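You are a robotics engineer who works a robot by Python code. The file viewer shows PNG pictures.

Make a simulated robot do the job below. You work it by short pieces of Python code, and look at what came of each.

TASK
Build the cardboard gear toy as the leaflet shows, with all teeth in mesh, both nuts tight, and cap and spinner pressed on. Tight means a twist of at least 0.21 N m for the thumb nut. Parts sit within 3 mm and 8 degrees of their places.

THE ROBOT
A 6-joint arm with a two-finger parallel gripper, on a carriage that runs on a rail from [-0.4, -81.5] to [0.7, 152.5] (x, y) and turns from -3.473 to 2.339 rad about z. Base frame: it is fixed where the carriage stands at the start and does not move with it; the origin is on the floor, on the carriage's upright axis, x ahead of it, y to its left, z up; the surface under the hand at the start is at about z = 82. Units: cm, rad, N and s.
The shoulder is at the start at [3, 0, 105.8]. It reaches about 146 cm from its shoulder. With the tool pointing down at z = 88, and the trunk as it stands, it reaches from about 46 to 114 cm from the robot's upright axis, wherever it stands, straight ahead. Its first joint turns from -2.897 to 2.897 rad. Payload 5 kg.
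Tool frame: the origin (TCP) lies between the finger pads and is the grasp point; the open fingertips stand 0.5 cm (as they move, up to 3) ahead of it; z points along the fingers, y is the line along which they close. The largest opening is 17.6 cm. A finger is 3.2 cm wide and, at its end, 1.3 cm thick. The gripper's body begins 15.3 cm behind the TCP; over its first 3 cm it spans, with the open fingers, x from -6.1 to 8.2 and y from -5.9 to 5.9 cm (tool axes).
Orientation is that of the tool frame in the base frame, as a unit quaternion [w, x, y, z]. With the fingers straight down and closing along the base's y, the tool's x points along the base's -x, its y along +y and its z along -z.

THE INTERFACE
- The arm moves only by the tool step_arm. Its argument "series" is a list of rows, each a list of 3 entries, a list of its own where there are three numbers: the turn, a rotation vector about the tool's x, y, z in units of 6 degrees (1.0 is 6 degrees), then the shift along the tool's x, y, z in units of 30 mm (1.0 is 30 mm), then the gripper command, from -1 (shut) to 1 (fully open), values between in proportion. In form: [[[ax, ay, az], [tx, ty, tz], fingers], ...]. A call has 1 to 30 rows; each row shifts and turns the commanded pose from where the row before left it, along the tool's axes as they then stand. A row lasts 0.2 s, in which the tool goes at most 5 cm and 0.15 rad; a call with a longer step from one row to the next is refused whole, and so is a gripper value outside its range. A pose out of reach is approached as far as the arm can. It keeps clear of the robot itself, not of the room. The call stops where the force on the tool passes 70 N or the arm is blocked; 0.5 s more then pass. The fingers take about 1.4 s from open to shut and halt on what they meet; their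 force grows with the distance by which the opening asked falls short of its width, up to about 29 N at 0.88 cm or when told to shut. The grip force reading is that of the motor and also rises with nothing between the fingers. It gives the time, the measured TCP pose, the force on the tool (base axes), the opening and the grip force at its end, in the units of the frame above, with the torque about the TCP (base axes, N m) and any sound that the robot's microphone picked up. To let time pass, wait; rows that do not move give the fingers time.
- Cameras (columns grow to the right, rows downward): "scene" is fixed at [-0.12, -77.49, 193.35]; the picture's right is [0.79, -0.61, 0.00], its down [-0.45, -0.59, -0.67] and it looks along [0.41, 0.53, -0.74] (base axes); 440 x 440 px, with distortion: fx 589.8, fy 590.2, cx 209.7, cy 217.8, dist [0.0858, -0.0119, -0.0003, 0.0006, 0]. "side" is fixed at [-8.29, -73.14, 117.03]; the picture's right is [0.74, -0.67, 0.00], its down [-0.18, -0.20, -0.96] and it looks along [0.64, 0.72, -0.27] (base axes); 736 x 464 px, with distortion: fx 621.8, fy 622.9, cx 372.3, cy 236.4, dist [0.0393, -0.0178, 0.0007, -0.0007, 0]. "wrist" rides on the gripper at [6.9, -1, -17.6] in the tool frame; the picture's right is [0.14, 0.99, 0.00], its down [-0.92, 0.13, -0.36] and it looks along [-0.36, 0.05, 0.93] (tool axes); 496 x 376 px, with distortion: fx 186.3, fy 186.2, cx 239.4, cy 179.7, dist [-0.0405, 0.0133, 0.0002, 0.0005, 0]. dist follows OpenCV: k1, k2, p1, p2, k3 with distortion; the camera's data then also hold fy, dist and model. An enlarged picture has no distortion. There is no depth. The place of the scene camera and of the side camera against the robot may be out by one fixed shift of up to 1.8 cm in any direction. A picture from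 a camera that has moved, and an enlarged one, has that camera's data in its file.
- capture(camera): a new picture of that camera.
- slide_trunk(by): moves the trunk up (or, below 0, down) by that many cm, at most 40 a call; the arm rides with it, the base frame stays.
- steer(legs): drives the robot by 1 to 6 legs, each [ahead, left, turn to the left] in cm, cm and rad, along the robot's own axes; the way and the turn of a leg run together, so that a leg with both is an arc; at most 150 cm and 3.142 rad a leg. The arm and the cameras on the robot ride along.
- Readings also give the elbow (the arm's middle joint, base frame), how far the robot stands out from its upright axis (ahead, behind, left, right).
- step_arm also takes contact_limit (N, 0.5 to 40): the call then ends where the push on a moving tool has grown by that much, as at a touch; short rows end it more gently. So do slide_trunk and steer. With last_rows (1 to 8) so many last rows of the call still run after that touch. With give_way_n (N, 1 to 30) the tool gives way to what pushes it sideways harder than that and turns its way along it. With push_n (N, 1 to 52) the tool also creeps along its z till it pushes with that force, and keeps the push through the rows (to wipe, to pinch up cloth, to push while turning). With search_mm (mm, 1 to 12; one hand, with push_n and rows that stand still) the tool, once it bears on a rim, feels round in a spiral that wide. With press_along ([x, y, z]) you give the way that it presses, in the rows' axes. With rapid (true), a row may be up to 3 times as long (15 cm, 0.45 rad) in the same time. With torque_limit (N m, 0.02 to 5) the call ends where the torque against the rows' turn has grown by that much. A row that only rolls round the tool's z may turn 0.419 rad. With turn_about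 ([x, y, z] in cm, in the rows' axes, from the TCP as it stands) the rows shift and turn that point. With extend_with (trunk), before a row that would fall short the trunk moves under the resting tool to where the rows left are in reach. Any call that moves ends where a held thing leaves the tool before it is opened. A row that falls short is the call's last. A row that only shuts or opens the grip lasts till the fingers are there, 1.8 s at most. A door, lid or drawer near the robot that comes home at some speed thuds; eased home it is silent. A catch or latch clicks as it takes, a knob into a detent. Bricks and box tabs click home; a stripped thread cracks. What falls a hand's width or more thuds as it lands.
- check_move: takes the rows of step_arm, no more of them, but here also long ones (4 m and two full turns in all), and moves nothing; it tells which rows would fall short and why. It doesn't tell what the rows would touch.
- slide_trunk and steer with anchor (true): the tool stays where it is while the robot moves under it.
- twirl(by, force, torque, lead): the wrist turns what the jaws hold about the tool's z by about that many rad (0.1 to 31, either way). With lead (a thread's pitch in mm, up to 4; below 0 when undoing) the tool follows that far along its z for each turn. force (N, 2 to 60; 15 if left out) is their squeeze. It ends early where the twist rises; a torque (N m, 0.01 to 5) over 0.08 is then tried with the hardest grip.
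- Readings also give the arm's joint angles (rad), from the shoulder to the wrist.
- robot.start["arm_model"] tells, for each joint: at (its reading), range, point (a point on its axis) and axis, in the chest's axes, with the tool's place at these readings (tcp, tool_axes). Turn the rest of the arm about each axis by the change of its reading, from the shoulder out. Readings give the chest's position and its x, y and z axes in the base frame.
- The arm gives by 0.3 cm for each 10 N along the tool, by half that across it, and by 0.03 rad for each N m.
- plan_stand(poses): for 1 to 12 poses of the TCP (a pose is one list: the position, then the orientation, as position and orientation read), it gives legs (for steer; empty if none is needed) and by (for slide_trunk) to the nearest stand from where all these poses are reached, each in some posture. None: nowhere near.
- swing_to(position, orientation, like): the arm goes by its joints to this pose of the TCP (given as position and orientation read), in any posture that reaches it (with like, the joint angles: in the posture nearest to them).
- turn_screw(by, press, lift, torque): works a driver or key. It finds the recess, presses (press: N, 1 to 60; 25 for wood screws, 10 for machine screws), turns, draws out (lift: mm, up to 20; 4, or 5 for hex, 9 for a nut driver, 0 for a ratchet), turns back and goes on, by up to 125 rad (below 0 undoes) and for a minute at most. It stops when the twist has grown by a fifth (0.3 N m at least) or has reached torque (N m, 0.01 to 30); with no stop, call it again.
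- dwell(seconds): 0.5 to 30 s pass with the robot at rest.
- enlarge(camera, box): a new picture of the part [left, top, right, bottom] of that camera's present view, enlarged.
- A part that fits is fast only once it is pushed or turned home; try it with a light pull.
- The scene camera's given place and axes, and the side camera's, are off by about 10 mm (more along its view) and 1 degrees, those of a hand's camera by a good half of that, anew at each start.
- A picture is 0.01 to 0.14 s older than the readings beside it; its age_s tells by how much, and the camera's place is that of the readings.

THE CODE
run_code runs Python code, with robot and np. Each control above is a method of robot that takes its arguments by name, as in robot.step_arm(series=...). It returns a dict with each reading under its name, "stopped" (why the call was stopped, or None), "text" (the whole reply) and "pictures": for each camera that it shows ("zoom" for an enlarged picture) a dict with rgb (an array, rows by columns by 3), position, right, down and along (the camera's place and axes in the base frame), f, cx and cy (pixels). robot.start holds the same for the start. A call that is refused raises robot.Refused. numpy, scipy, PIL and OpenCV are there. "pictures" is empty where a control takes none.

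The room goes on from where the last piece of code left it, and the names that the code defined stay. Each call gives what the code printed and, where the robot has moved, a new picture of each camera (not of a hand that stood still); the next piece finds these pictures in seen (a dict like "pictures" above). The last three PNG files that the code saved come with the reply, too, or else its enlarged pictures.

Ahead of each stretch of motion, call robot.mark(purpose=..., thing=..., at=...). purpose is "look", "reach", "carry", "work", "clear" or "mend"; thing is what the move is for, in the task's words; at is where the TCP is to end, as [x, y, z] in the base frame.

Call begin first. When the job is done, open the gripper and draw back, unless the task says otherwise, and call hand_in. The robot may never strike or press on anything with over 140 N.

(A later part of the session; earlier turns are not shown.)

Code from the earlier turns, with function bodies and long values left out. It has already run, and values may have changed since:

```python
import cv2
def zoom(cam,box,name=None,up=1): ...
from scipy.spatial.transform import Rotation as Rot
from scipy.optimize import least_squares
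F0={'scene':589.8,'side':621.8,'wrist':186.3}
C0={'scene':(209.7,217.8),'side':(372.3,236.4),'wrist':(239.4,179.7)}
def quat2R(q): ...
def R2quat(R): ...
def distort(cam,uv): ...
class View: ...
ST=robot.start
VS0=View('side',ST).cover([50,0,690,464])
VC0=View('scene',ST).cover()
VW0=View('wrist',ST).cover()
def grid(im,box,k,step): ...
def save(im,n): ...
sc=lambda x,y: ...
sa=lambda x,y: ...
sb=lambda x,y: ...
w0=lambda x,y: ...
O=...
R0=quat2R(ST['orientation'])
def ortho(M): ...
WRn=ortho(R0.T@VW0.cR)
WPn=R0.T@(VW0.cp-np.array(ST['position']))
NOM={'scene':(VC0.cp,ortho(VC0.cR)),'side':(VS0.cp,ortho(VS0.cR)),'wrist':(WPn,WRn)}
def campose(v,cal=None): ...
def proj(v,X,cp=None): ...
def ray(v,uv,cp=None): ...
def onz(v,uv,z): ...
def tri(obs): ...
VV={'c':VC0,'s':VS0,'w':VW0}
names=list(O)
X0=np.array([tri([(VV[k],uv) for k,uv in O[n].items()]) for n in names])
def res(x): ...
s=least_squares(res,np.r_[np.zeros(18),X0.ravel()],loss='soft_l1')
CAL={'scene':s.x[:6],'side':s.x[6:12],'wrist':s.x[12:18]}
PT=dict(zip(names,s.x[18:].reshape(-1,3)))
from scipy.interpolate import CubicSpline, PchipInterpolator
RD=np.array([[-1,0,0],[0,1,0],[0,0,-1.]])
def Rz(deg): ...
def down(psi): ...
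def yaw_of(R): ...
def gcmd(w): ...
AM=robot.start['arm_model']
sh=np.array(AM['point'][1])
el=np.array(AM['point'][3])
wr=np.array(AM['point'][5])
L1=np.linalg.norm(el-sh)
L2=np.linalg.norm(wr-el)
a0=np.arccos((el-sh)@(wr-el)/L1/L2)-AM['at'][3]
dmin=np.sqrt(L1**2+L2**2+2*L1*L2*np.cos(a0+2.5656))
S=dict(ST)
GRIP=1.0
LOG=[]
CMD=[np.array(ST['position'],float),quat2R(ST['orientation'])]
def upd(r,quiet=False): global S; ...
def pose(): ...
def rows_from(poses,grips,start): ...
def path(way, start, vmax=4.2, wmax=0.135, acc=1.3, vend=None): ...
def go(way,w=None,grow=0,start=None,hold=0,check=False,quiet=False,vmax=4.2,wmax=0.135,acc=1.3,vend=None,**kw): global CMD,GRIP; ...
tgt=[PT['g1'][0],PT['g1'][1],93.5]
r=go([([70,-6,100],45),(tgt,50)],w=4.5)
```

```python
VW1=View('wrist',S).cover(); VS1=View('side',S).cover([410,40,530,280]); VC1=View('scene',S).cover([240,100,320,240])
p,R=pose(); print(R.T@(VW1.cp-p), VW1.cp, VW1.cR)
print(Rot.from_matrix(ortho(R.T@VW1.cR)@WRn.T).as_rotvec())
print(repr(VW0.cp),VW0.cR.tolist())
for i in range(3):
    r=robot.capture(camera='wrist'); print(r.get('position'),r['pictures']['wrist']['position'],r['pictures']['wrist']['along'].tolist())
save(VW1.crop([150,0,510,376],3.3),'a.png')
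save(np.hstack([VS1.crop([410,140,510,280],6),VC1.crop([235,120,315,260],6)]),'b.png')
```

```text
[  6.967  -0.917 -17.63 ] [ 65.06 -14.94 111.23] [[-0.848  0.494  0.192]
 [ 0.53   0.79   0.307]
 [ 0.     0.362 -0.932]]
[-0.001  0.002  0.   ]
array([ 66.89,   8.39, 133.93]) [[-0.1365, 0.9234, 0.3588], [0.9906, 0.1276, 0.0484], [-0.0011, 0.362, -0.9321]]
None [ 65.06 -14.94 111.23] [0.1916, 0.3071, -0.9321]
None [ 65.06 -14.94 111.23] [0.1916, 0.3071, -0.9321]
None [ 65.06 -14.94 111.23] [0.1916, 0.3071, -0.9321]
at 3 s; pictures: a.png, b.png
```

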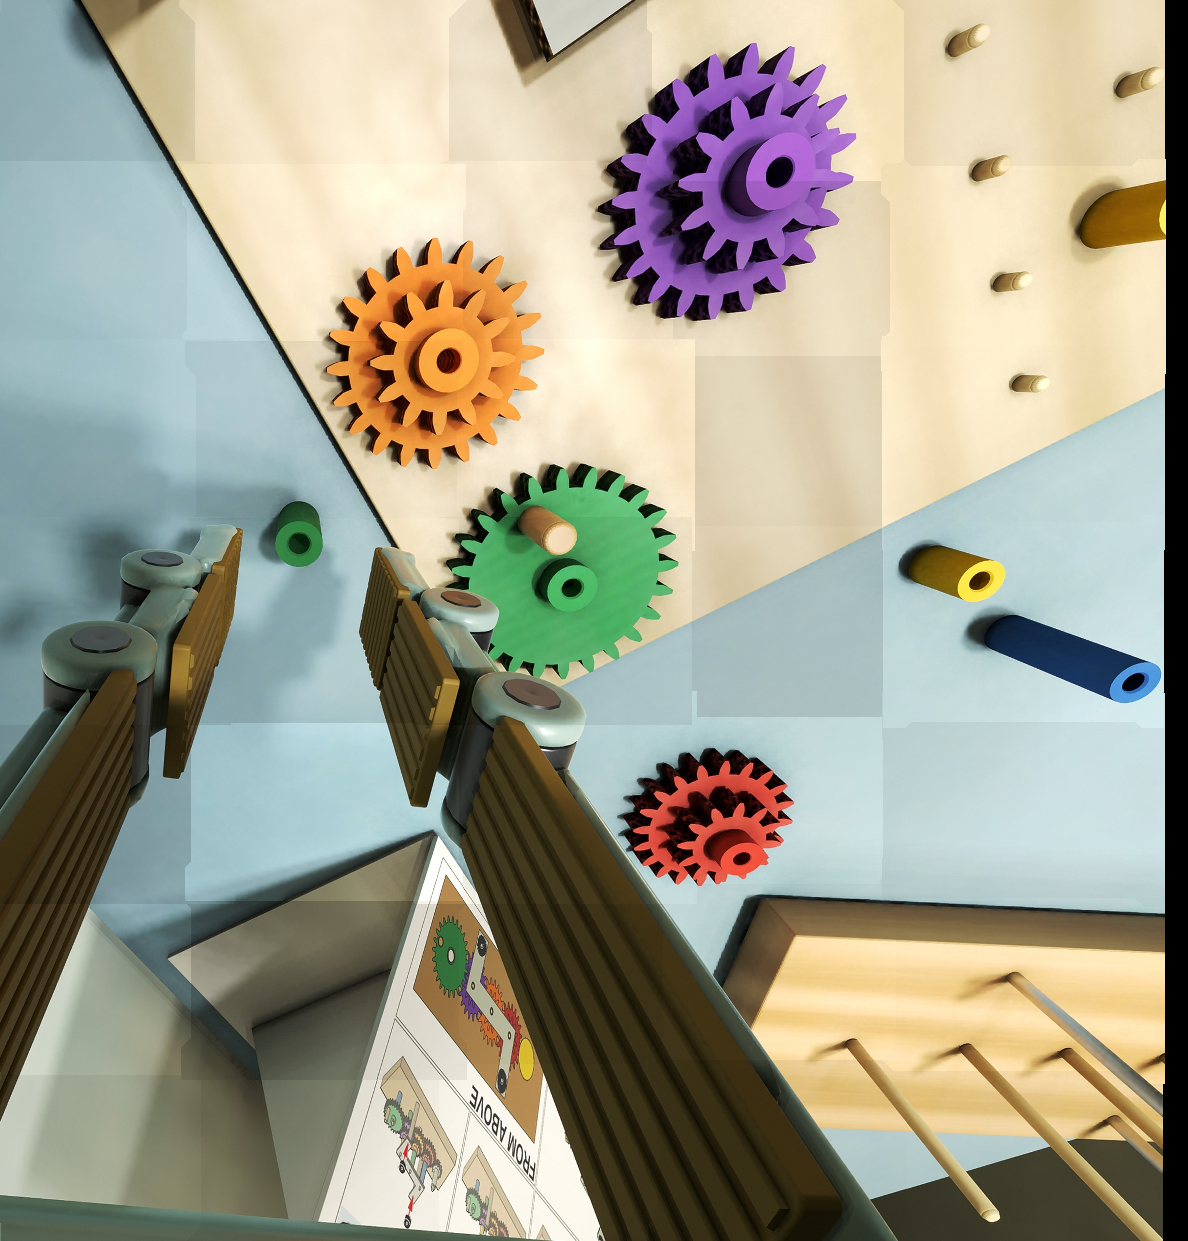

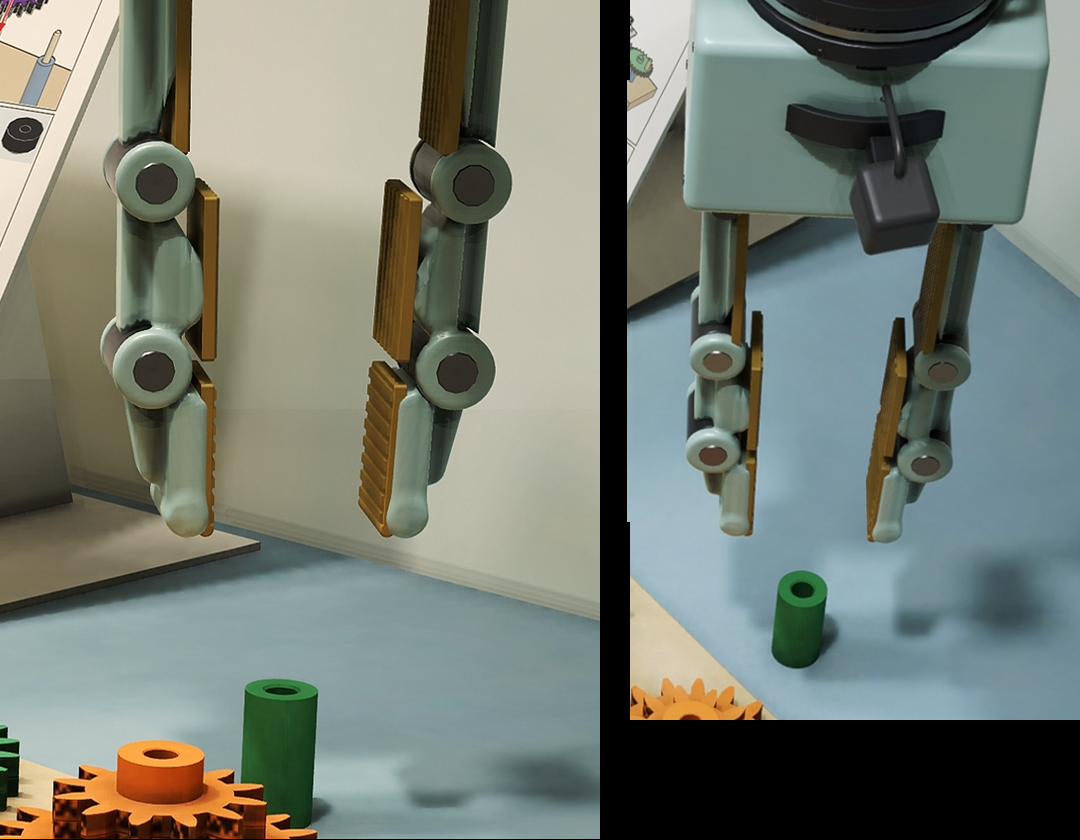

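```python
from scipy.ndimage import gaussian_filter1d
WPn=np.array([7.0,-0.97,-17.65]); 
WRn=ortho(RD.T@Rz(-50.0)@VW1.cR+RD.T@VW0.cR)
print(WRn)
NOM['wrist']=(WPn,WRn)
def toolpose_from_cam(v):
    R=ortho(v.cR)@WRn.T; return v.cp-R@WPn,R
for v in(VW0,VW1):
    v.pr,v.Rr=v.p.copy(),v.R.copy(); v.p,v.R=toolpose_from_cam(v); print(v.p,v.pr,v.R[:,2],yaw_of(v.R))
for v in (VS0,VC0): v.p,v.R=VW0.p,VW0.R
for v in (VS1,VC1): v.p,v.R=VW1.p,VW1.R
def edge_search(v,uv,n,hw,sig=1.0,prior=None):
    t=np.arange(-hw,hw+1e-6,1/12.)
    U=uv[:,0,None]+n[:,0,None]*t; V=uv[:,1,None]+n[:,1,None]*t
    I=v.sample(U,V)
    G=np.linalg.norm(gaussian_filter1d(I,2*sig,axis=1,order=1,mode='nearest'),axis=2)
    Gw=G*(np.exp(-0.5*(t/prior)**2) if prior else 1)
    i=np.clip(Gw.argmax(1),1,len(t)-2); k=np.arange(len(i))
    for _ in range(3):
        i=np.clip(i+(G[k,i+1]>G[k,i]).astype(int)-(G[k,i-1]>G[k,i]).astype(int),1,len(t)-2)
    a,b,c=G[k,i-1],G[k,i],G[k,i+1]
    d=np.clip(0.5*(a-c)/np.minimum(a-2*b+c,-1e-6),-1,1)
    return t[i]+d/12.,b
def circ(X,r,th,ax=None):
    if ax is None: e1,e2=np.array([1.,0,0]),np.array([0,1.,0])
    else:
        ax=np.array(ax,float)/np.linalg.norm(ax); e1=np.cross(ax,[0,1,0] if abs(ax[1])<.9 else [1,0,0]); e1/=np.linalg.norm(e1); e2=np.cross(ax,e1)
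    return np.asarray(X)+r*(np.cos(th)[:,None]*e1+np.sin(th)[:,None]*e2)
def fit_circle(v,X,r,uv0=None,hw=1.2,ax=None,th=None,free_r=True):
    th=np.linspace(0,2*np.pi,72,endpoint=False) if th is None else th
    c=proj(v,X); sh=np.zeros(2) if uv0 is None else np.array(uv0)-c
    rr=r
    for it,h in enumerate((hw,hw*0.6,min(0.5,hw*0.5))):
        q=proj(v,circ(X,rr,th,ax)); tg=proj(v,circ(X,rr,th+1e-3,ax))-q; n=np.c_[tg[:,1],-tg[:,0]]; n/=np.linalg.norm(n,axis=1)[:,None]
        off,g=edge_search(v,q+sh,n,h,prior=h*0.8)
        A=np.c_[n,((q-c)*n).sum(1)] if free_r else n
        w=np.minimum(g/np.median(g),1.0)*(g>0.25)
        ww=w.copy()
        for s_ in (0.6,0.4,0.25,0.15,0.1,0.07,0.07):
            x=np.linalg.lstsq(A*ww[:,None],off*ww,rcond=None)[0]; e=off-A@x; ww=w/np.sqrt(1+(e/s_)**4)
        sh=sh+x[:2]
        if free_r: rr*=1+x[2]
    return dict(uv=c+sh,r=rr,inl=float((np.abs(e)<0.12).mean()),curve=proj(v,circ(X,rr,np.linspace(0,2*np.pi,40),ax))+sh,v=v)
def tile(v,c,half,curves=(),px=200,label=''):
    k=px/(2*half); box=[c[0]-half,c[1]-half,c[0]+half,c[1]+half]
    U,V=np.meshgrid(box[0]+np.arange(px)/k,box[1]+np.arange(px)/k)
    im=np.clip(v.sample(U,V),0,255).astype(np.uint8).copy()
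    for cv in curves:
        for a in np.atleast_2d(cv):
            x,y=(a-box[:2])*k
            if 0<=x<px and 0<=y<px: cv2.circle(im,(int(round(x*16)),int(round(y*16))),12,(255,0,255),-1,cv2.LINE_AA,4)
    cv2.putText(im,label,(2,12),0,0.45,(255,0,0),1); return im
def sheet(ts,n=7):
    ts=list(ts); n=min(n,len(ts))
    while len(ts)%n: ts.append(np.zeros_like(ts[0]))
    return np.vstack([np.hstack(ts[i:i+n]) for i in range(0,len(ts),n)])
w1_=lambda x,y:(150+x/3.3,y/3.3)
for n,xy in dict(red=(741,857),ggear=(572,587),orange=(449,360),purple=(780,171),g1=(299,543),y1=(980,580),b2=(1133,681),P5=(990,1215),B1=(750,1040),B2=(795,935)).items():
    if n in('B1',): continue
    O[n]['x']=w1_(*xy)
VV['x']=VW1
for n in O:
    if 'x' in O[n]: print(n,proj(VW1,PT[n])-O[n]['x'])
RAD=dict(red=1.1,orange=1.1,purple=1.1,ggear=1.0,g1=.95,g2=.95,b1=.95,b2=.95,y1=.95,y2=.95,w1=.95,w2=.95,tA=1.0,tB=1.0,h1=.5,h2=.5,h3=.5,h4=.5,h5=.5)
FC={};ts=[]
for n in RAD:
    for k,uv in O[n].items():
        f=fit_circle(VV[k],PT[n],RAD[n],uv,hw=0.8); FC[n,k]=f
        half=np.abs(f['curve']-f['uv']).max()*1.4
        ts.append(tile(VV[k],f['uv'],half,[f['curve']],130,'%s %s'%(n,k)))
    print(n,[(k,round(FC[n,k]['r'],3),round(FC[n,k]['inl'],2)) for k in O[n]])
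save(sheet(ts,10),'a.png')
```

```text
[[ 0.138 -0.923 -0.359]
 [ 0.99   0.129  0.05 ]
 [ 0.    -0.362  0.932]]
[ 73.893   9.339 116.28 ] [ 73.92   9.4  116.24] [ 0.    -0.001 -1.   ] -0.0768786258126669
[68.798 -8.943 93.58 ] [68.83 -9.01 93.6 ] [-0.001  0.    -1.   ] 50.0768697430033
red [ 0.594 -0.172]
ggear [ 0.432 -1.488]
orange [ 0.268 -2.59 ]
purple [ 0.712 -2.327]
g1 [ 0.066 -2.005]
b2 [ 1.642 -1.136]
y1 [ 0.703 -1.145]
P5 [2.023 1.162]
B2 [ 0.763 -0.55 ]
red [('c', np.float64(1.103), 0.94), ('s', np.float64(1.1), 0.94), ('w', np.float64(1.102), 1.0), ('x', np.float64(1.087), 0.88)]
orange [('c', np.float64(1.103), 0.94), ('s', np.float64(1.1), 0.94), ('w', np.float64(1.103), 1.0), ('x', np.float64(1.1), 1.0)]
purple [('c', np.float64(1.101), 0.93), ('s', np.float64(1.1), 0.97), ('x', np.float64(1.103), 0.92)]
ggear [('c', np.float64(1.103), 1.0), ('s', np.float64(1.091), 0.89), ('w', np.float64(1.106), 1.0), ('x', np.float64(1.095), 0.99)]
g1 [('c', np.float64(1.0), 0.93), ('s', np.float64(1.001), 0.93), ('w', np.float64(1.0), 0.94), ('x', np.float64(0.996), 0.97)]
g2 [('c', np.float64(1.002), 0.94), ('s', np.float64(1.002), 0.94)]
b1 [('c', np.float64(0.998), 0.96), ('s', np.float64(0.996), 0.96)]
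b2 [('c', np.float64(1.0), 0.93), ('s', np.float64(1.002), 0.96), ('x', np.float64(0.994), 0.94)]
y1 [('c', np.float64(1.002), 1.0), ('s', np.float64(1.002), 1.0), ('x', np.float64(0.998), 0.97)]
y2 [('c', np.float64(1.001), 0.94), ('s', np.float64(1.006), 0.97)]
w1 [('c', np.float64(1.006), 1.0), ('s', np.float64(1.003), 1.0)]
w2 [('c', np.float64(1.01), 1.0), ('s', np.float64(1.004), 1.0)]
tA [('c', np.float64(1.005), 1.0), ('s', np.float64(1.003), 1.0), ('w', np.float64(1.009), 0.97)]
tB [('c', np.float64(1.009), 0.99), ('s', np.float64(1.004), 1.0), ('w', np.float64(1.006), 1.0)]
h1 [('c', np.float64(0.475), 1.0), ('s', np.float64(0.485), 1.0), ('w', np.float64(0.482), 1.0)]
h2 [('c', np.float64(0.477), 0.96), ('s', np.float64(0.485), 1.0)]
h3 [('c', np.float64(0.478), 1.0), ('s', np.float64(0.486), 1.0)]
h4 [('c', np.float64(0.479), 1.0), ('s', np.float64(0.486), 1.0)]
h5 [('c', np.float64(0.48), 1.0), ('s', np.float64(0.486), 1.0)]
at 3 s; pictures: a.png
```

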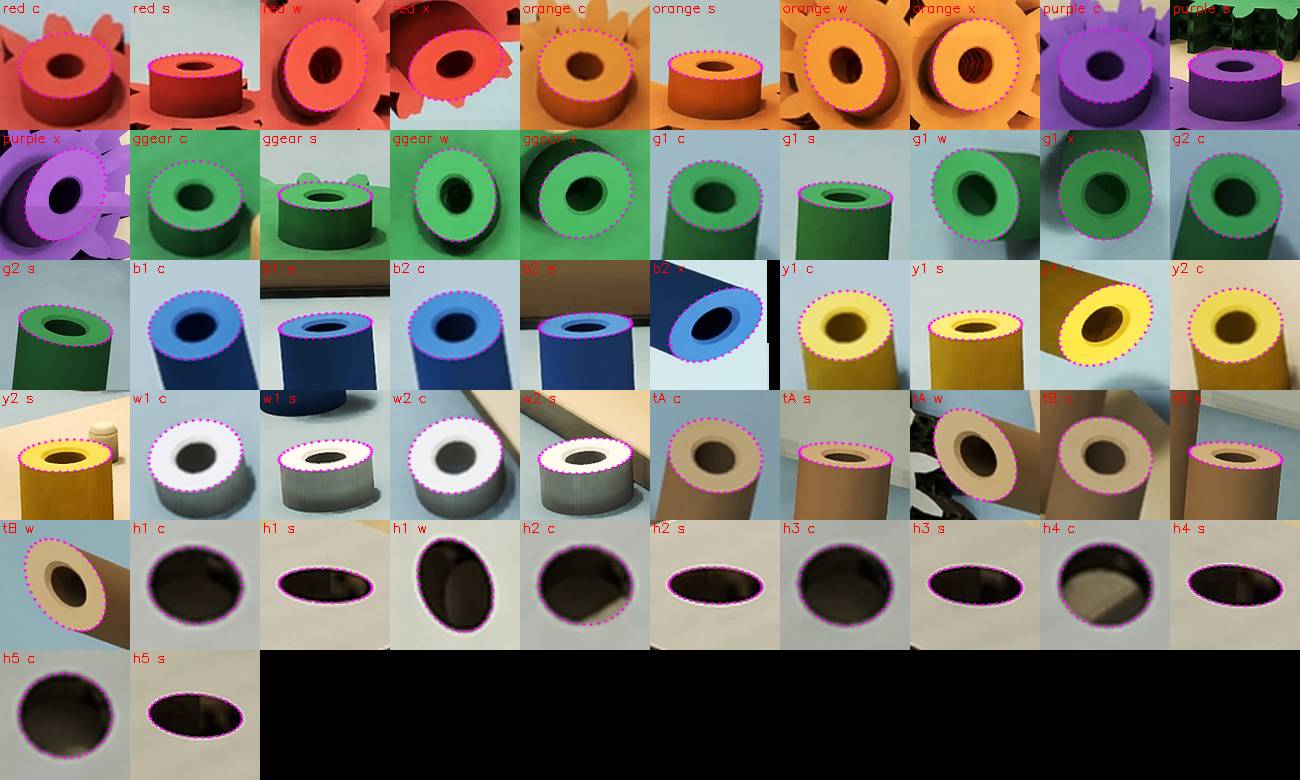

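```python
OBS=[]  # (view,name,uv,sigma)
for (n,k),f in FC.items(): OBS.append((VV[k],n,f['uv'],0.04))
for n in O:
    if n not in RAD and n[0] not in 'PR':
        for k,uv in O[n].items(): OBS.append((VV[k],n,np.array(uv),0.4 if k!='x' else 0.8))
s1=lambda x,y:(410+x/6,140+y/6); c1=lambda x,y:(235+(x-600)/6,120+y/6); s0=lambda x,y:(340+x/6,y/6)
KN={(1,'m',1):[(VS1,s1(156,182)),(VC1,c1(716,358)),(VW1,w1_(533,694))],
(1,'d',1):[(VS1,s1(153,371)),(VC1,c1(713,455)),(VW1,w1_(460,598))],
(1,'m',-1):[(VS1,s1(474,186)),(VC1,c1(943,371)),(VW1,w1_(101,640))],
(1,'d',-1):[(VS1,s1(458,371)),(VC1,c1(925,465)),(VW1,w1_(160,558))],
(0,'m',1):[(VS0,s0(112,72)),(VC0,sc(628,36)),(VW0,w0(1172,675))],
(0,'d',1):[(VS0,s0(113,241)),(VC0,sc(627,98)),(VW0,w0(1000,561))],
(0,'m',-1):[(VS0,s0(632,24)),(VC0,sc(815,168)),(VW0,w0(116,545))],
(0,'d',-1):[(VS0,s0(622,222)),(VC0,sc(809,232)),(VW0,w0(304,470))]}
KOBS=[];ts=[];KP={}
for key,obs in KN.items():
    X=tri(obs); v=obs[2][0]; Xt=v.R.T@(X-v.p); KP[key]=Xt; print(key,Xt)
    for v,uv in obs:
        f=fit_circle(v,X,0.52,uv,hw=1.0 if v.cam!='wrist' else 1.5,ax=v.R[:,0])
        KOBS.append((v,obs[2][0],key,f['uv'],0.08 if v.cam!='wrist' else 0.25))
        ts.append(tile(v,f['uv'],np.abs(f['curve']-f['uv']).max()*1.5,[f['curve']],110,'%.2f'%f['r']))
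save(sheet(ts,12),'a.png')
def peg_line(v,X,zs,r=0.4,hw=None,sh=0.0):
    # midline of a vertical cylinder: list of (z,uv,normal)
    P=np.c_[np.tile(X[:2],(len(zs),1)),zs]; c=proj(v,P); d=proj(v,P+[0,0,.1])-c; d/=np.linalg.norm(d,axis=1)[:,None]; n=np.c_[-d[:,1],d[:,0]]
    cp=campose(v)[0]; h=np.cross([0,0,1.],np.r_[X[:2]-cp[:2],0]); h/=np.linalg.norm(h)
    a=((proj(v,P+h*r)-c)*n).sum(1); b=((proj(v,P-h*r)-c)*n).sum(1)
    w=np.abs(a).mean(); hw=hw or w*0.6
    for it in range(2):
        oa,ga=edge_search(v,c+n*(a+sh)[:,None],n,hw,prior=hw*0.8); ob,gb=edge_search(v,c+n*(b+sh)[:,None],n,hw,prior=hw*0.8)
        m=(oa+ob)/2+sh; wd=(oa-ob)/(a-b); sh=np.median(m); hw=hw*0.6
    ok=(np.abs(wd)<0.12)&(np.abs(m-np.median(m))<0.3)
    return [(zs[i],c[i]+n[i]*m[i],n[i]) for i in range(len(zs)) if ok[i]],np.median(wd)
PEGS=['P1','P2','P3','P4','P5','RA','RB']
LOBS=[]
for n in PEGS:
    for v in (VS0,VC0,VW0):
        zs=np.linspace(87,PT[n][2]-(0.6 if n[0]=='P' else 2.0),12)
        L,wd=peg_line(v,PT[n],zs); print(n,v.cam,len(L),round(wd,3),end=' | ')
        if len(L)>=5: LOBS+=[(v,n,z,uv,nn,0.1) for z,uv,nn in L]
    print()
```

```text
(1, 'm', 1) [ 1.659  4.345 -7.01 ]
(1, 'd', 1) [ 1.711  4.183 -1.897]
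(1, 'm', -1) [ 1.604 -4.121 -6.887]
(1, 'd', -1) [ 1.718 -3.996 -1.908]
(0, 'm', 1) [ 1.652 10.979 -9.757]
(0, 'd', 1) [ 1.733 10.841 -4.744]
(0, 'm', -1) [  1.736 -10.441  -9.863]
(0, 'd', -1) [  1.721 -10.422  -4.767]
P1 side 12 0.014 | P1 scene 12 0.007 | P1 wrist 12 0.0 | 
P2 side 12 0.012 | P2 scene 12 -0.008 | P2 wrist 11 0.0 | 
P3 side 12 0.007 | P3 scene 12 -0.01 | P3 wrist 12 -0.024 | 
P4 side 12 0.004 | P4 scene 12 -0.017 | P4 wrist 12 -0.023 | 
P5 side 12 0.005 | P5 scene 12 -0.012 | P5 wrist 12 -0.022 | 
RA side 12 0.017 | RA scene 12 0.024 | RA wrist 6 -0.012 | 
RB side 9 0.116 | RB scene 12 -0.026 | RB wrist 12 -0.008 |
at 3 s; pictures: a.png
```

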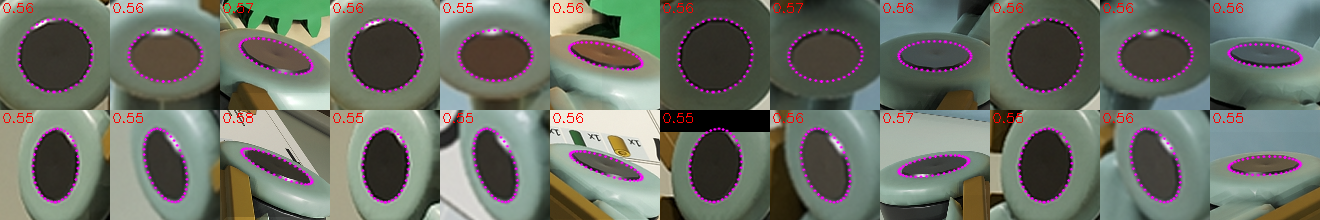

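```python
LOBS=[o for o in LOBS if not(o[0] is VW0 and o[1] in('P1','P2','RA'))]
for v in(VW0,VW1): v.p0,v.R0=v.p.copy(),v.R.copy()
# peg tops: the top edge in the side picture
def peg_top(v,X,r=0.25):
    cp=campose(v)[0]; a=np.r_[X[:2]-cp[:2],0]; a/=np.linalg.norm(a); h=np.cross([0,0,1.],a)
    P=np.array([X+a*r*0.9+h*t for t in np.linspace(-.12,.12,5)]); c=proj(v,P); n=proj(v,P+[0,0,.1])-c; n/=np.linalg.norm(n,axis=1)[:,None]
    o,g=edge_search(v,c,n,1.0); return X[2]+np.median(o)/np.linalg.norm(proj(v,X+[0,0,1])-proj(v,X))
EQZ=[['K1','K2','K3','K4'],['h1','h2','h3','h4','h5'],['B1','B2'],['b1','b2'],['g1','g2'],['w1','w2'],['orange','purple'],['tA','tB']]
def BA(sp=0.04,sr=0.0008,show=True):
    global CAL
    wv=[]
    for o in OBS+LOBS:
        if o[0].cam=='wrist' and not any(o[0] is a for a in wv): wv.append(o[0])
    for o in KOBS:
        if not any(o[1] is a for a in wv): wv.append(o[1])
    nm=sorted({o[1] for o in OBS+LOBS}); ix={n:i for i,n in enumerate(nm)}
    kk=sorted({o[2] for o in KOBS}); ik={k:i for i,k in enumerate(kk)}
    views=[]
    for o in OBS+LOBS+KOBS:
        if not any(o[0] is a for a in views): views.append(o[0])
    G=[]
    for v in views:
        a=[o for o in OBS if o[0] is v]; b=[o for o in LOBS if o[0] is v]; c=[o for o in KOBS if o[0] is v]
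        G.append((v,np.array([ix[o[1]] for o in a],int),np.array([o[2] for o in a]).reshape(-1,2),np.array([o[3] for o in a]),
          np.array([ix[o[1]] for o in b],int),np.array([o[2] for o in b]),np.array([o[3] for o in b]).reshape(-1,2),np.array([o[4] for o in b]).reshape(-1,2),np.array([o[5] for o in b]),c))
    P0=np.array([PT[n] for n in nm]); K0=np.array([KP[k] for k in kk]).reshape(-1,3); nw=len(wv)
    def unpack(x):
        cal={'scene':x[:6],'side':x[6:12],'wrist':x[12:18]}; d=x[18:18+6*nw].reshape(-1,6)
        for v,e in zip(wv,d): v.p=v.p0+e[:3]; v.R=Rot.from_rotvec(e[3:]).as_matrix()@v.R0
        X=x[18+6*nw:18+6*nw+3*len(nm)].reshape(-1,3); K=x[18+6*nw+3*len(nm):].reshape(-1,3)
        return cal,d,X,K
    def res(x,rep=False):
        cal,d,X,K=unpack(x); r=[]
        for v,ia,uv,sg,ib,zb,uvb,nb,sb_,c in G:
            cp=campose(v,cal); e1=e2=e3=np.zeros(1)
            if len(ia): e1=proj(v,X[ia],cp)-uv; r.append((e1/sg[:,None]).ravel())
            if len(ib): e2=((proj(v,np.c_[X[ib,:2],zb],cp)-uvb)*nb).sum(1); r.append(e2/sb_)
            if c:
                e3=proj(v,np.array([o[1].p+o[1].R@K[ik[o[2]]] for o in c]),cp)-np.array([o[3] for o in c]); r.append((e3/np.array([o[4] for o in c])[:,None]).ravel())
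            if rep: print(v.cam,len(ia),len(ib),len(c),'med',np.median(np.abs(e1)).round(3),np.median(np.abs(e2)).round(3),np.median(np.abs(e3)).round(3),[nm[i] for i,e,s_ in zip(ia,e1,sg) if np.abs(e).max()>3.5*s_])
        r+= [x[:3]/1.3,x[3:6]/0.017,x[6:9]/1.3,x[9:12]/0.017,x[12:15]/0.5,x[15:18]/0.012,(d[:,:3]/sp).ravel(),(d[:,3:]/sr).ravel(),((X-P0)/20).ravel()]
        for g in EQZ:
            zz=np.array([X[ix[a],2] for a in g if a in ix]); 
            if len(zz)>1: r.append((zz-zz.mean())/0.01)
        if len(kk): r.append((K[:,0]-K[:,0].mean())/0.01)
        for k in kk:
            if k[2]==1 and (k[0],k[1],-1) in ik:
                a,b=K[ik[k]],K[ik[k[0],k[1],-1]]; r.append(np.array([(a[1]+b[1])/0.04,(a[2]-b[2])/0.03]))
        return np.concatenate(r)
    x0=np.r_[CAL['scene'],CAL['side'],CAL['wrist'],np.concatenate([np.r_[v.p-v.p0,Rot.from_matrix(v.R@v.R0.T).as_rotvec()] for v in wv]),P0.ravel(),K0.ravel()]
    s=least_squares(res,x0,loss='soft_l1',x_scale='jac',max_nfev=25)
    cal,d,X,K=unpack(s.x); CAL={k:a.copy() for k,a in cal.items()}
    for n in nm: PT[n]=X[ix[n]].copy()
    for k in kk: KP[k]=K[ik[k]].copy()
    if show:
        res(s.x,True); print({k:np.round(a,4).tolist() for k,a in CAL.items()},s.cost); print(np.c_[d[:,:3],d[:,3:]*1000])
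BA()
for k in KP: print(k,KP[k])
for n in PEGS: PT[n][2]=peg_top(VS0,PT[n])
for n in PT:
    if not n.endswith('b'): print(n,PT[n].round(2),end='; ')
print(); print([np.linalg.norm((PT[a]-PT[b])[:2]).round(3) for a,b in(('P1','P2'),('P2','P3'),('P3','P4'),('P4','P5'),('P2','RA'),('P4','RB'),('h1','h2'),('h2','h3'),('h3','h4'),('h4','h5'))])
```

```text
scene 30 84 4 med 0.015 0.02 0.148 []
side 29 81 4 med 0.012 0.022 0.043 []
wrist 12 48 4 med 0.029 0.033 0.09 []
wrist 8 0 4 med 0.011 0.0 0.088 []
side 0 0 4 med 0.0 0.0 0.023 []
scene 0 0 4 med 0.0 0.0 0.077 []
{'scene': [-0.1683, 0.6078, 0.4027, -0.0091, -0.0051, -0.0128], 'side': [-0.1875, 0.1847, -0.553, 0.0039, 0.0049, -0.0112], 'wrist': [0.0709, -0.1233, -0.0186, 0.0122, -0.0019, -0.0006]} 104.81483216941015
[[-0.053  0.051  0.126 -0.05  -4.824 -0.206]
 [-0.167 -0.178 -0.04   1.825 -0.909 -1.211]]
(1, 'm', 1) [ 1.723  4.29  -7.067]
(1, 'd', 1) [ 1.727  4.156 -2.02 ]
(1, 'm', -1) [ 1.724 -4.094 -7.071]
(1, 'd', -1) [ 1.727 -3.98  -2.023]
(0, 'm', 1) [ 1.727 10.824 -9.651]
(0, 'd', 1) [ 1.727 10.739 -4.631]
(0, 'm', -1) [  1.728 -10.641  -9.684]
(0, 'd', -1) [  1.73  -10.54   -4.653]
red [58.08 17.78 85.94]; ggear [59.53 -0.74 85.47]; orange [ 60.13 -12.32  86.91]; purple [ 48.04 -11.72  86.92]; g1 [68.65 -9.12 86.19]; g2 [ 48.19 -43.33  86.25]; tA [ 61.52 -28.91  93.24]; tB [ 57.45 -33.6   93.26]; b1 [30.3  19.68 87.58]; b2 [41.04 15.05 87.58]; y1 [43.47  9.19 84.77]; y2 [35.13 -2.73 85.7 ]; w1 [28.   13.21 83.37]; w2 [28.8  -1.58 83.37]; n1 [ 26.54 -13.41  83.8 ]; n2 [ 28.53 -33.57  84.14]; spin [ 27.41 -26.42  84.19]; cap [ 41.79 -39.6   83.78]; pin [ 60.9  -41.66  88.37]; h1 [ 50.69 -20.48  85.1 ]; h2 [ 44.44 -20.42  85.1 ]; h3 [ 44.39 -26.86  85.11]; h4 [ 44.33 -33.3   85.12]; h5 [ 38.09 -33.25  85.11]; P1 [35.15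 51.93 90.35]; P2 [40.36 48.13 96.39]; P3 [45.64 44.49 96.37]; P4 [50.87 40.74 96.38]; P5 [56.75 36.51 93.68]; RA [44.   53.21 97.3 ]; RB [47.25 35.65 97.31]; K1 [30.08  5.34 83.24]; K2 [65.28  5.19 83.24]; K3 [ 64.91 -36.    83.24]; K4 [ 29.79 -35.64  83.24]; B1 [66.95 39.45 85.25]; B2 [57.09 25.67 85.24]; 
[np.float64(6.448), np.float64(6.412), np.float64(6.44), np.float64(7.246), np.float64(6.252), np.float64(6.246), np.float64(6.252), np.float64(6.44), np.float64(6.444), np.float64(6.245)]
at 3 s; pictures: none, as the robot has not moved
```

```python
BA(0.15,0.004)
for k in KP: print(k,KP[k])
for n in PEGS: PT[n][2]=peg_top(VS0,PT[n])
print({n:PT[n].round(2).tolist() for n in ['g1','w1','K1','K3','P1','P4','RB']})
# fingertip bottom edge in the side picture
for v,w,yy,z0 in((VS1,VW1,2.85,2.8),(VS0,VW0,9.5,0.3)):
    for sg in(1,-1):
        Pt=np.array([[1.2,sg*yy,z0]]); X=w.p+Pt@w.R.T; c=proj(v,X); d=proj(v,X-[0,0,1])-c; L=np.linalg.norm(d); o,g=edge_search(v,c,d/L,3.0); print(sg,z0+o/L,g)
print(VW1.R.T@(PT['g1']-VW1.p))
for l in LOG: print(l['joint angles'])
```

```text
scene 30 84 4 med 0.011 0.013 0.017 []
side 29 81 4 med 0.009 0.015 0.021 []
wrist 12 48 4 med 0.007 0.01 0.046 []
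wrist 8 0 4 med 0.007 0.0 0.024 []
side 0 0 4 med 0.0 0.0 0.012 []
scene 0 0 4 med 0.0 0.0 0.019 []
{'scene': [0.6538, 0.32, -0.5367, -0.0045, -0.0099, -0.0142], 'side': [0.7063, 0.2867, -0.71, 0.0059, 0.0005, -0.011], 'wrist': [0.2243, -0.2427, -0.0565, 0.0062, -0.0007, -0.002]} 25.898580411177676
[[ 0.058  0.028  0.065  0.681 -0.142  0.425]
 [-0.08  -0.036 -0.059  1.383 -1.025 -1.085]]
(1, 'm', 1) [ 1.835  4.159 -7.224]
(1, 'd', 1) [ 1.834  4.035 -2.218]
(1, 'm', -1) [ 1.833 -4.162 -7.224]
(1, 'd', -1) [ 1.834 -4.037 -2.219]
(0, 'm', 1) [ 1.835 10.734 -9.73 ]
(0, 'd', 1) [ 1.831 10.623 -4.731]
(0, 'm', -1) [  1.835 -10.738  -9.73 ]
(0, 'd', -1) [  1.833 -10.609  -4.728]
{'g1': [68.76, -9.08, 86.42], 'w1': [28.34, 13.03, 83.63], 'K1': [30.44, 5.24, 83.45], 'K3': [65.11, -35.79, 83.45], 'P1': [35.31, 51.64, 90.41], 'P4': [50.96, 40.48, 96.42], 'RB': [47.38, 35.39, 97.13]}
1 [3.094] [30.48]
-1 [2.442] [18.234]
1 [-0.163] [39.902]
-1 [-0.158] [12.831]
[ 0.057 -0.1    7.099]
[0.138, 0.482, 0.0, 2.002, 0.0, 0.658, -1.012]
at 3 s; pictures: none, as the robot has not moved
```

```python
ts=[]
for v,w,k in((VS1,VW1,1),(VS0,VW0,0)):
    for sg in(1,-1):
        K=KP[k,'d',sg]; yp=K[1]-sg*1.8
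        cur=[]
        for dz in(4.0,4.5,5.0):
            cur.append(proj(v,w.p+np.array([[x,yp,K[2]+dz] for x in np.linspace(-1.6,1.6,9)])@w.R.T))
        cur.append(proj(v,w.p+np.array([[1.6,yp+sg*y,K[2]+4.5] for y in (0.5,1,1.5)])@w.R.T))
        c=proj(v,w.p+w.R@np.array([0,yp,K[2]+3.0]))
        ts.append(tile(v,c,16,cur,330))
for w,k in((VW1,1),(VW0,0)):
    for sg in(1,-1):
        K=KP[k,'d',sg]; yp=K[1]-sg*1.8; cur=[]
        for dz in(1.0,4.0,4.5):
            cur.append(proj(w,w.p+np.array([[x,yp,K[2]+dz] for x in np.linspace(-1.6,1.6,9)])@w.R.T))
        c=proj(w,w.p+w.R@np.array([0,yp,K[2]+3.0]))
        ts.append(tile(w,c,35,cur,330))
save(sheet(ts,4),'a.png')
```

```text
at 3 s; pictures: a.png
```

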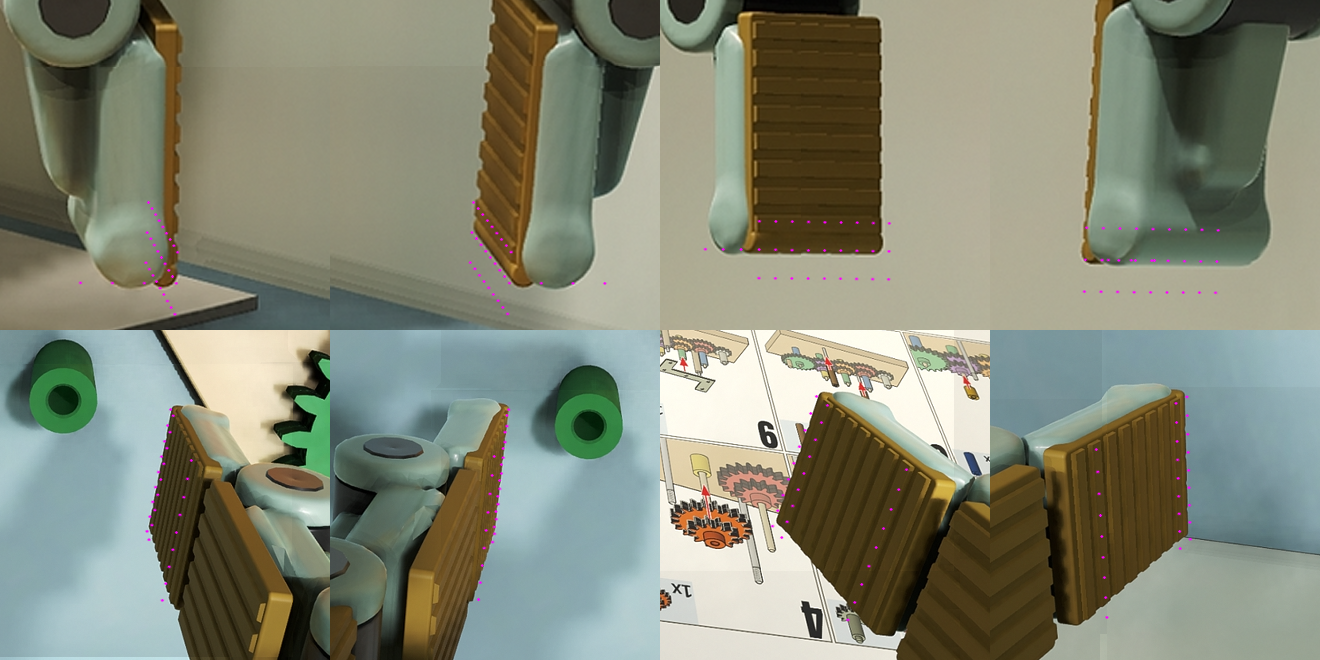

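```python
import inspect
dz=(0.5-4.57)-(KP[0,'d',1][2]+KP[0,'d',-1][2])/2; print(dz)
for n in PT: PT[n][2]-=dz
for k in KP: KP[k][2]+=dz
CAL['scene'][2]-=dz; CAL['side'][2]-=dz; CAL['wrist'][2]+=dz
LOBS=[(o[0],o[1],o[2]-dz)+o[3:] for o in LOBS]
DIST_PRI=[('P1','P2',6.4),('P2','P3',6.4),('P3','P4',6.4),('P4','P5',7.2),('h2','h3',6.4),('h3','h4',6.4)]
def BA(sp=0.08,sr=0.002,show=True,nfev=30):
    global CAL
    wv=[]
    for o in OBS+LOBS:
        if o[0].cam=='wrist' and not any(o[0] is a for a in wv): wv.append(o[0])
    for o in KOBS:
        if not any(o[1] is a for a in wv): wv.append(o[1])
    nm=sorted({o[1] for o in OBS+LOBS}); ix={n:i for i,n in enumerate(nm)}
    kk=sorted({o[2] for o in KOBS}); ik={k:i for i,k in enumerate(kk)}
    views=[]
    for o in OBS+LOBS+KOBS:
        if not any(o[0] is a for a in views): views.append(o[0])
    G=[]
    for v in views:
        a=[o for o in OBS if o[0] is v]; b=[o for o in LOBS if o[0] is v]; c=[o for o in KOBS if o[0] is v]
        G.append((v,np.array([ix[o[1]] for o in a],int),np.array([o[2] for o in a]).reshape(-1,2),np.array([o[3] for o in a]),
          np.array([ix[o[1]] for o in b],int),np.array([o[2] for o in b]),np.array([o[3] for o in b]).reshape(-1,2),np.array([o[4] for o in b]).reshape(-1,2),np.array([o[5] for o in b]),c))
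    P0=np.array([PT[n] for n in nm]); K0=np.array([KP[k] for k in kk]).reshape(-1,3); nw=len(wv)
    def unpack(x):
        cal={'scene':x[:6],'side':x[6:12],'wrist':x[12:18]}; d=x[18:18+6*nw].reshape(-1,6)
        for v,e in zip(wv,d): v.p=v.p0+e[:3]; v.R=Rot.from_rotvec(e[3:]).as_matrix()@v.R0
        X=x[18+6*nw:18+6*nw+3*len(nm)].reshape(-1,3); K=x[18+6*nw+3*len(nm):].reshape(-1,3)
        return cal,d,X,K
    def res(x,rep=False):
        cal,d,X,K=unpack(x); r=[]
        for v,ia,uv,sg,ib,zb,uvb,nb,sb_,c in G:
            cp=campose(v,cal); e1=e2=e3=np.zeros(1)
            if len(ia): e1=proj(v,X[ia],cp)-uv; r.append((e1/sg[:,None]).ravel())
            if len(ib): e2=((proj(v,np.c_[X[ib,:2],zb],cp)-uvb)*nb).sum(1); r.append(e2/sb_)
            if c:
                e3=proj(v,np.array([o[1].p+o[1].R@K[ik[o[2]]] for o in c]),cp)-np.array([o[3] for o in c]); r.append((e3/np.array([o[4] for o in c])[:,None]).ravel())
            if rep and len(ia)+len(ib): print(v.cam,len(ia),len(ib),len(c),'med',np.median(np.abs(e1)).round(3),np.median(np.abs(e2)).round(3),np.median(np.abs(e3)).round(3),[nm[i] for i,e,s_ in zip(ia,e1,sg) if np.abs(e).max()>3.5*s_])
        r=np.concatenate(r); r=np.sign(r)*np.sqrt(2*4*(np.sqrt(1+r*r/4)-1)); r=[r]
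        r+= [x[:3]/1.3,x[3:6]/0.017,x[6:9]/1.3,x[9:12]/0.017,x[12:15]/0.5,x[15:18]/0.012,(d[:,:3]/sp).ravel(),(d[:,3:]/sr).ravel(),((X-P0)/20).ravel()]
        for g in EQZ:
            zz=np.array([X[ix[a],2] for a in g if a in ix]); 
            if len(zz)>1: r.append((zz-zz.mean())/0.01)
        r.append(np.array([(np.linalg.norm((X[ix[a]]-X[ix[b]])[:2])-L)/0.015 for a,b,L in DIST_PRI]))
        r.append((K[:,0]-K[:,0].mean())/0.01); r.append(np.array([(K[ik[0,'d',1],2]+4.07)/0.01]))
        for k in kk:
            if k[2]==1 and (k[0],k[1],-1) in ik:
                a,b=K[ik[k]],K[ik[k[0],k[1],-1]]; r.append(np.array([(a[1]+b[1])/0.04,(a[2]-b[2])/0.03]))
        return np.concatenate(r)
    x0=np.r_[CAL['scene'],CAL['side'],CAL['wrist'],np.concatenate([np.r_[v.p-v.p0,Rot.from_matrix(v.R@v.R0.T).as_rotvec()] for v in wv]),P0.ravel(),K0.ravel()]
    x=x0.copy()
    for it in range(6):
        r0=res(x); J=np.array([(res(x+np.eye(len(x))[i]*1e-5)-r0)/1e-5 for i in range(len(x))]).T
        dx=-np.linalg.solve(J.T@J+1e-6*np.eye(len(x)),J.T@r0); a=1.
        while (res(x+a*dx)**2).sum()>(r0**2).sum() and a>1e-3: a/=2
        x=x+a*dx
        if np.abs(a*dx).max()<1e-3: break
    cost=(res(x)**2).sum()/2
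    cal,d,X,K=unpack(x); CAL={k:a.copy() for k,a in cal.items()}
    for n in nm: PT[n]=X[ix[n]].copy()
    for k in kk: KP[k]=K[ik[k]].copy()
    if show:
        res(x,True); print({k:np.round(a,4).tolist() for k,a in CAL.items()},round(cost,1),it); print(np.c_[d[:,:3],d[:,3:]*1000])
BA()
for n in PEGS: PT[n][2]=peg_top(VS0,PT[n])
def showPT():
    print('; '.join('%s %s'%(n,PT[n].round(2).tolist()) for n in PT if not n.endswith('b')))
showPT(); print(KP[1,'d',1]); print(VW1.R.T@(PT['g1']-VW1.p))
print([np.linalg.norm((PT[a]-PT[b])[:2]).round(3) for a,b in(('P1','P2'),('P2','P3'),('P3','P4'),('P4','P5'),('P2','RA'),('P4','RB'),('h1','h2'),('h2','h3'),('h3','h4'),('h4','h5'))])
```

```text
0.6594303241984267
scene 30 84 4 med 0.011 0.012 0.013 []
side 29 81 4 med 0.009 0.015 0.025 []
wrist 12 48 4 med 0.006 0.01 0.065 []
wrist 8 0 4 med 0.006 0.0 0.037 []
{'scene': [0.5795, 0.5563, -1.2759, -0.0045, -0.0083, -0.0129], 'side': [0.6717, 0.5198, -1.3866, 0.006, 0.0025, -0.0107], 'wrist': [0.1901, -0.2357, 0.6216, 0.0057, -0.0011, -0.0015]} 32.3 1
[[ 0.072  0.032  0.055  0.6    0.102 -0.95 ]
 [-0.075 -0.036 -0.047  0.86  -0.77  -2.391]]
red [58.29, 17.69, 85.59]; ggear [59.73, -0.73, 85.08]; orange [60.34, -12.23, 86.48]; purple [48.36, -11.64, 86.48]; g1 [68.79, -9.05, 85.78]; g2 [48.5, -43.06, 85.78]; tA [61.71, -28.73, 92.74]; tB [57.68, -33.4, 92.75]; b1 [30.7, 19.53, 87.19]; b2 [41.37, 14.94, 87.19]; y1 [43.8, 9.14, 84.38]; y2 [35.53, -2.75, 85.28]; w1 [28.44, 13.12, 82.98]; w2 [29.25, -1.61, 82.97]; n1 [27.02, -13.37, 83.38]; n2 [29.03, -33.4, 83.68]; spin [27.9, -26.3, 83.74]; cap [42.18, -39.35, 83.32]; pin [61.11, -41.37, 87.89]; h1 [50.98, -20.35, 84.67]; h2 [44.79, -20.31, 84.67]; h3 [44.74, -26.71, 84.66]; h4 [44.68, -33.11, 84.67]; h5 [38.49, -33.06, 84.66]; P1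 [35.49, 51.68, 89.75]; P2 [40.68, 47.94, 95.96]; P3 [45.89, 44.22, 95.77]; P4 [51.1, 40.5, 95.96]; P5 [56.95, 36.31, 93.07]; RA [44.3, 53.03, 96.89]; RB [47.51, 35.42, 96.48]; K1 [30.52, 5.32, 82.82]; K2 [65.44, 5.2, 82.81]; K3 [65.09, -35.73, 82.82]; K4 [30.25, -35.48, 82.81]; B1 [67.09, 39.28, 84.9]; B2 [57.3, 25.54, 84.9]
[ 1.799  4.033 -1.557]
[ 0.017 -0.1    7.752]
[np.float64(6.401), np.float64(6.4), np.float64(6.398), np.float64(7.196), np.float64(6.244), np.float64(6.216), np.float64(6.195), np.float64(6.401), np.float64(6.401), np.float64(6.194)]
at 3 s; pictures: none, as the robot has not moved
```

```python
def campose_now():
    z=robot.capture(camera='wrist')['pictures']['wrist']
    R=ortho(np.array([z['right'],z['down'],z['along']]).T)@WRn.T; return np.array(z['position'])-R@WPn,R
def grip(w,n=1):
    global GRIP
    GRIP=gcmd(w); return upd(robot.step_arm(series=[[[0,0,0],[0,0,0],GRIP]]*n))
def wv_new():
    v=View('wrist',S); return v
def fin(v):
    v.pr,v.Rr=v.p.copy(),v.R.copy(); v.p,v.R=toolpose_from_cam(v); v.p0,v.R0=v.p.copy(),v.R.copy(); return v
tg=np.r_[PT['g1'][:2],86.5]
robot.mark(purpose='reach',thing='green spacer',at=list(tg))
go([(tg,50)],start=(VW1.p,down(50)))
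print(campose_now()[0],tg)
grip(1.5)
print(campose_now()[0])
VW2=fin(View('wrist',S).cover([170,110,330,270])); VS2=View('side',S).cover([410,190,530,280])
save(np.hstack([VW2.crop([180,120,320,260],4),VS2.crop([410,190,510,283.3],6)[:560]]),'a.png')
```

```text
t 4.3 p [68.92, -9.13, 86.55] yaw 50.05 zax [-0.002 -0.001 -1.   ] F [0.8, 0.6, 0.3] T [-0.03, -0.02, 0.0] open 4.43 ff 0.0 stop None
  > joints allow a turn about the tool's z of: [4.014, -1.92]
  rows 5 err [ 0.131 -0.083  0.05 ] [-0.001  0.002  0.001]
[68.678 -9.032 86.56 ] [68.789 -9.047 86.5  ]
t 5.1 p [68.91, -9.13, 86.58] yaw 50.05 zax [-0.002 -0.001 -1.   ] F [-0.1, -0.5, -0.3] T [-0.01, -0.03, 0.0] open 1.44 ff 0.0 stop None
  > mean force: [0.13, 0.1, -0.28]
  > joints allow a turn about the tool's z of: [4.014, -1.92]
[68.672 -9.035 86.592]
at 5 s; pictures: scene, wrist, side, a.png
```

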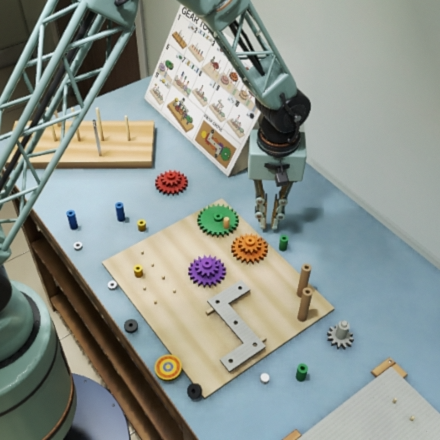

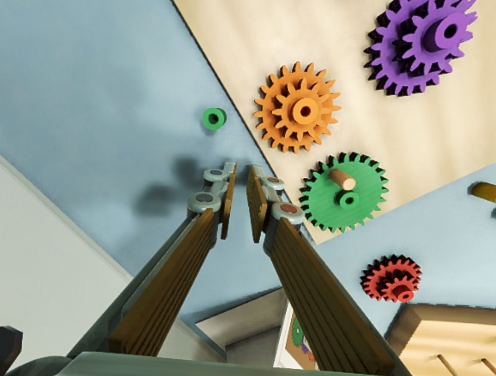

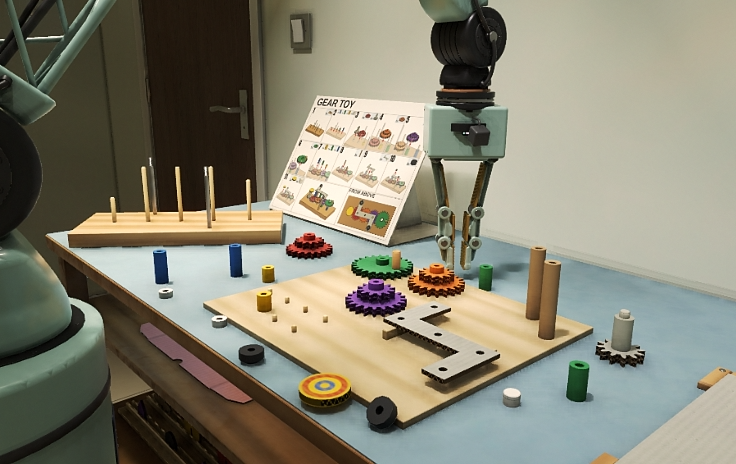

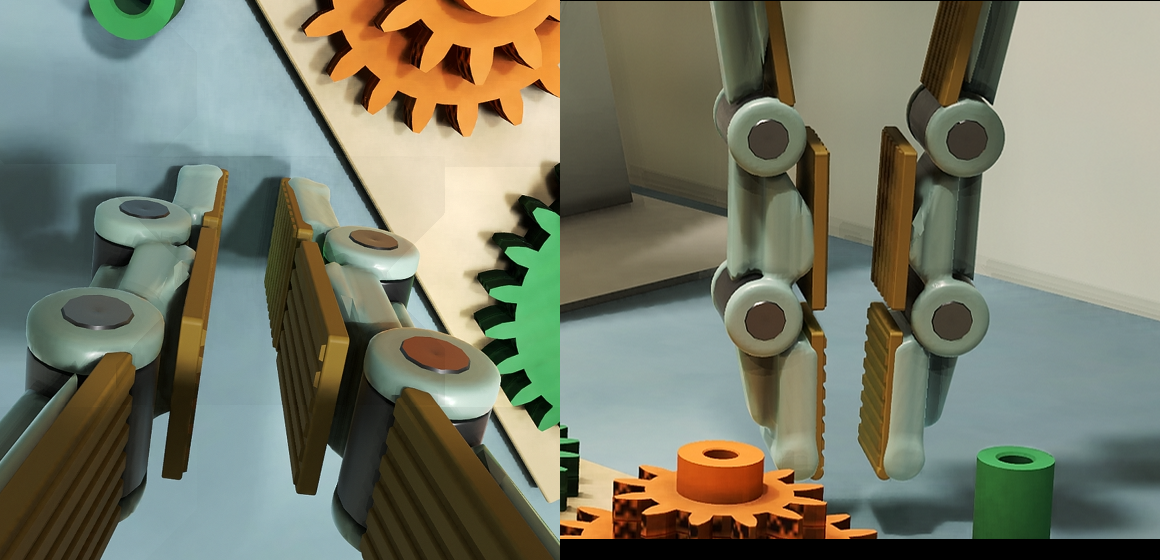

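```python
VW2=fin(View('wrist',S).cover([150,0,496,310])); VS2=View('side',S).cover([50,140,690,450]); VC2=View('scene',S).cover([0,80,380,420])
def measure(views,X,r,hw=1.0,uv0=None,ax=None,zfix=None,free_r=True):
    X=np.array(X,float)
    for it in range(2):
        fs=[fit_circle(v,X,r,None if (uv0 is None or it) else uv0[i],hw=hw,ax=ax,free_r=free_r) for i,v in enumerate(views)]
        if len(views)==1 or zfix is not None:
            zz=X[2] if zfix is None else zfix
            s=least_squares(lambda x:np.concatenate([proj(f['v'],np.r_[x,zz])-f['uv'] for f in fs]),X[:2]); X=np.r_[s.x,zz]
        else:
            s=least_squares(lambda x:np.concatenate([proj(f['v'],x)-f['uv'] for f in fs]),X); X=s.x
    return X,fs,s.fun
X=onz(VW2,(214,118),PT['g1'][2]); print(X)
X,fs,e=measure([VW2,VS2,VC2],X,1.0,hw=2.0); print(X,e,[(round(f['r'],3),f['inl']) for f in fs])
G1n=X
for n in RAD:
    if n=='g1': continue
    f=fit_circle(VS2,PT[n],FC[n,'s']['r']); f2=fit_circle(VC2,PT[n],FC[n,'c']['r']); print(n,(f['uv']-FC[n,'s']['uv']).round(2),(f2['uv']-FC[n,'c']['uv']).round(2),round(f['inl'],2),end=' | ')
save(VC2.crop([0,80,380,420],2.5),'a.png')
```

```text
[ 67.392 -15.883  85.781]
[ 67.542 -15.928  85.772] [-0.428 -0.088 -0.534  0.027 -0.336  0.033] [(np.float64(0.999), 0.9583333333333334), (np.float64(0.988), 0.9583333333333334), (np.float64(0.994), 0.9166666666666666)]
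red [ 0.   -0.02] [-0.03 -0.05] 0.96 | orange [ 0.04 -0.02] [-0.04 -0.04] 0.97 | purple [-0.   -0.02] [-0.   -0.01] 0.93 | ggear [ 0.   -0.03] [-0.01  0.01] 0.86 | g2 [-0.  0.] [-0.06 -0.02] 0.94 | b1 [-0.01  0.03] [-0.   -0.04] 0.94 | b2 [-0.02  0.  ] [-0.06 -0.04] 0.85 | y1 [0.03 0.  ] [ 0.   -0.02] 1.0 | y2 [ 0.05 -0.01] [-0.01 -0.01] 0.99 | w1 [ 0.05 -0.01] [-0.01 -0.09] 1.0 | w2 [ 0.04 -0.08] [-0.03 -0.02] 1.0 | tA [0.   0.02] [0.03 0.02] 0.97 | tB [0.06 0.07] [0.04 0.03] 0.99 | h1 [ 0.02 -0.02] [-0.03 -0.03] 1.0 | h2 [ 0.01 -0.01] [-0.01 -0.03] 1.0 | h3 [0. 0.] [-0.04 -0.01] 1.0 | h4 [-0.    0.01] [-0.02 -0.05] 1.0 | h5 [0.   0.01] [-0.03 -0.04] 1.0 |
at 5 s; pictures: a.png
```

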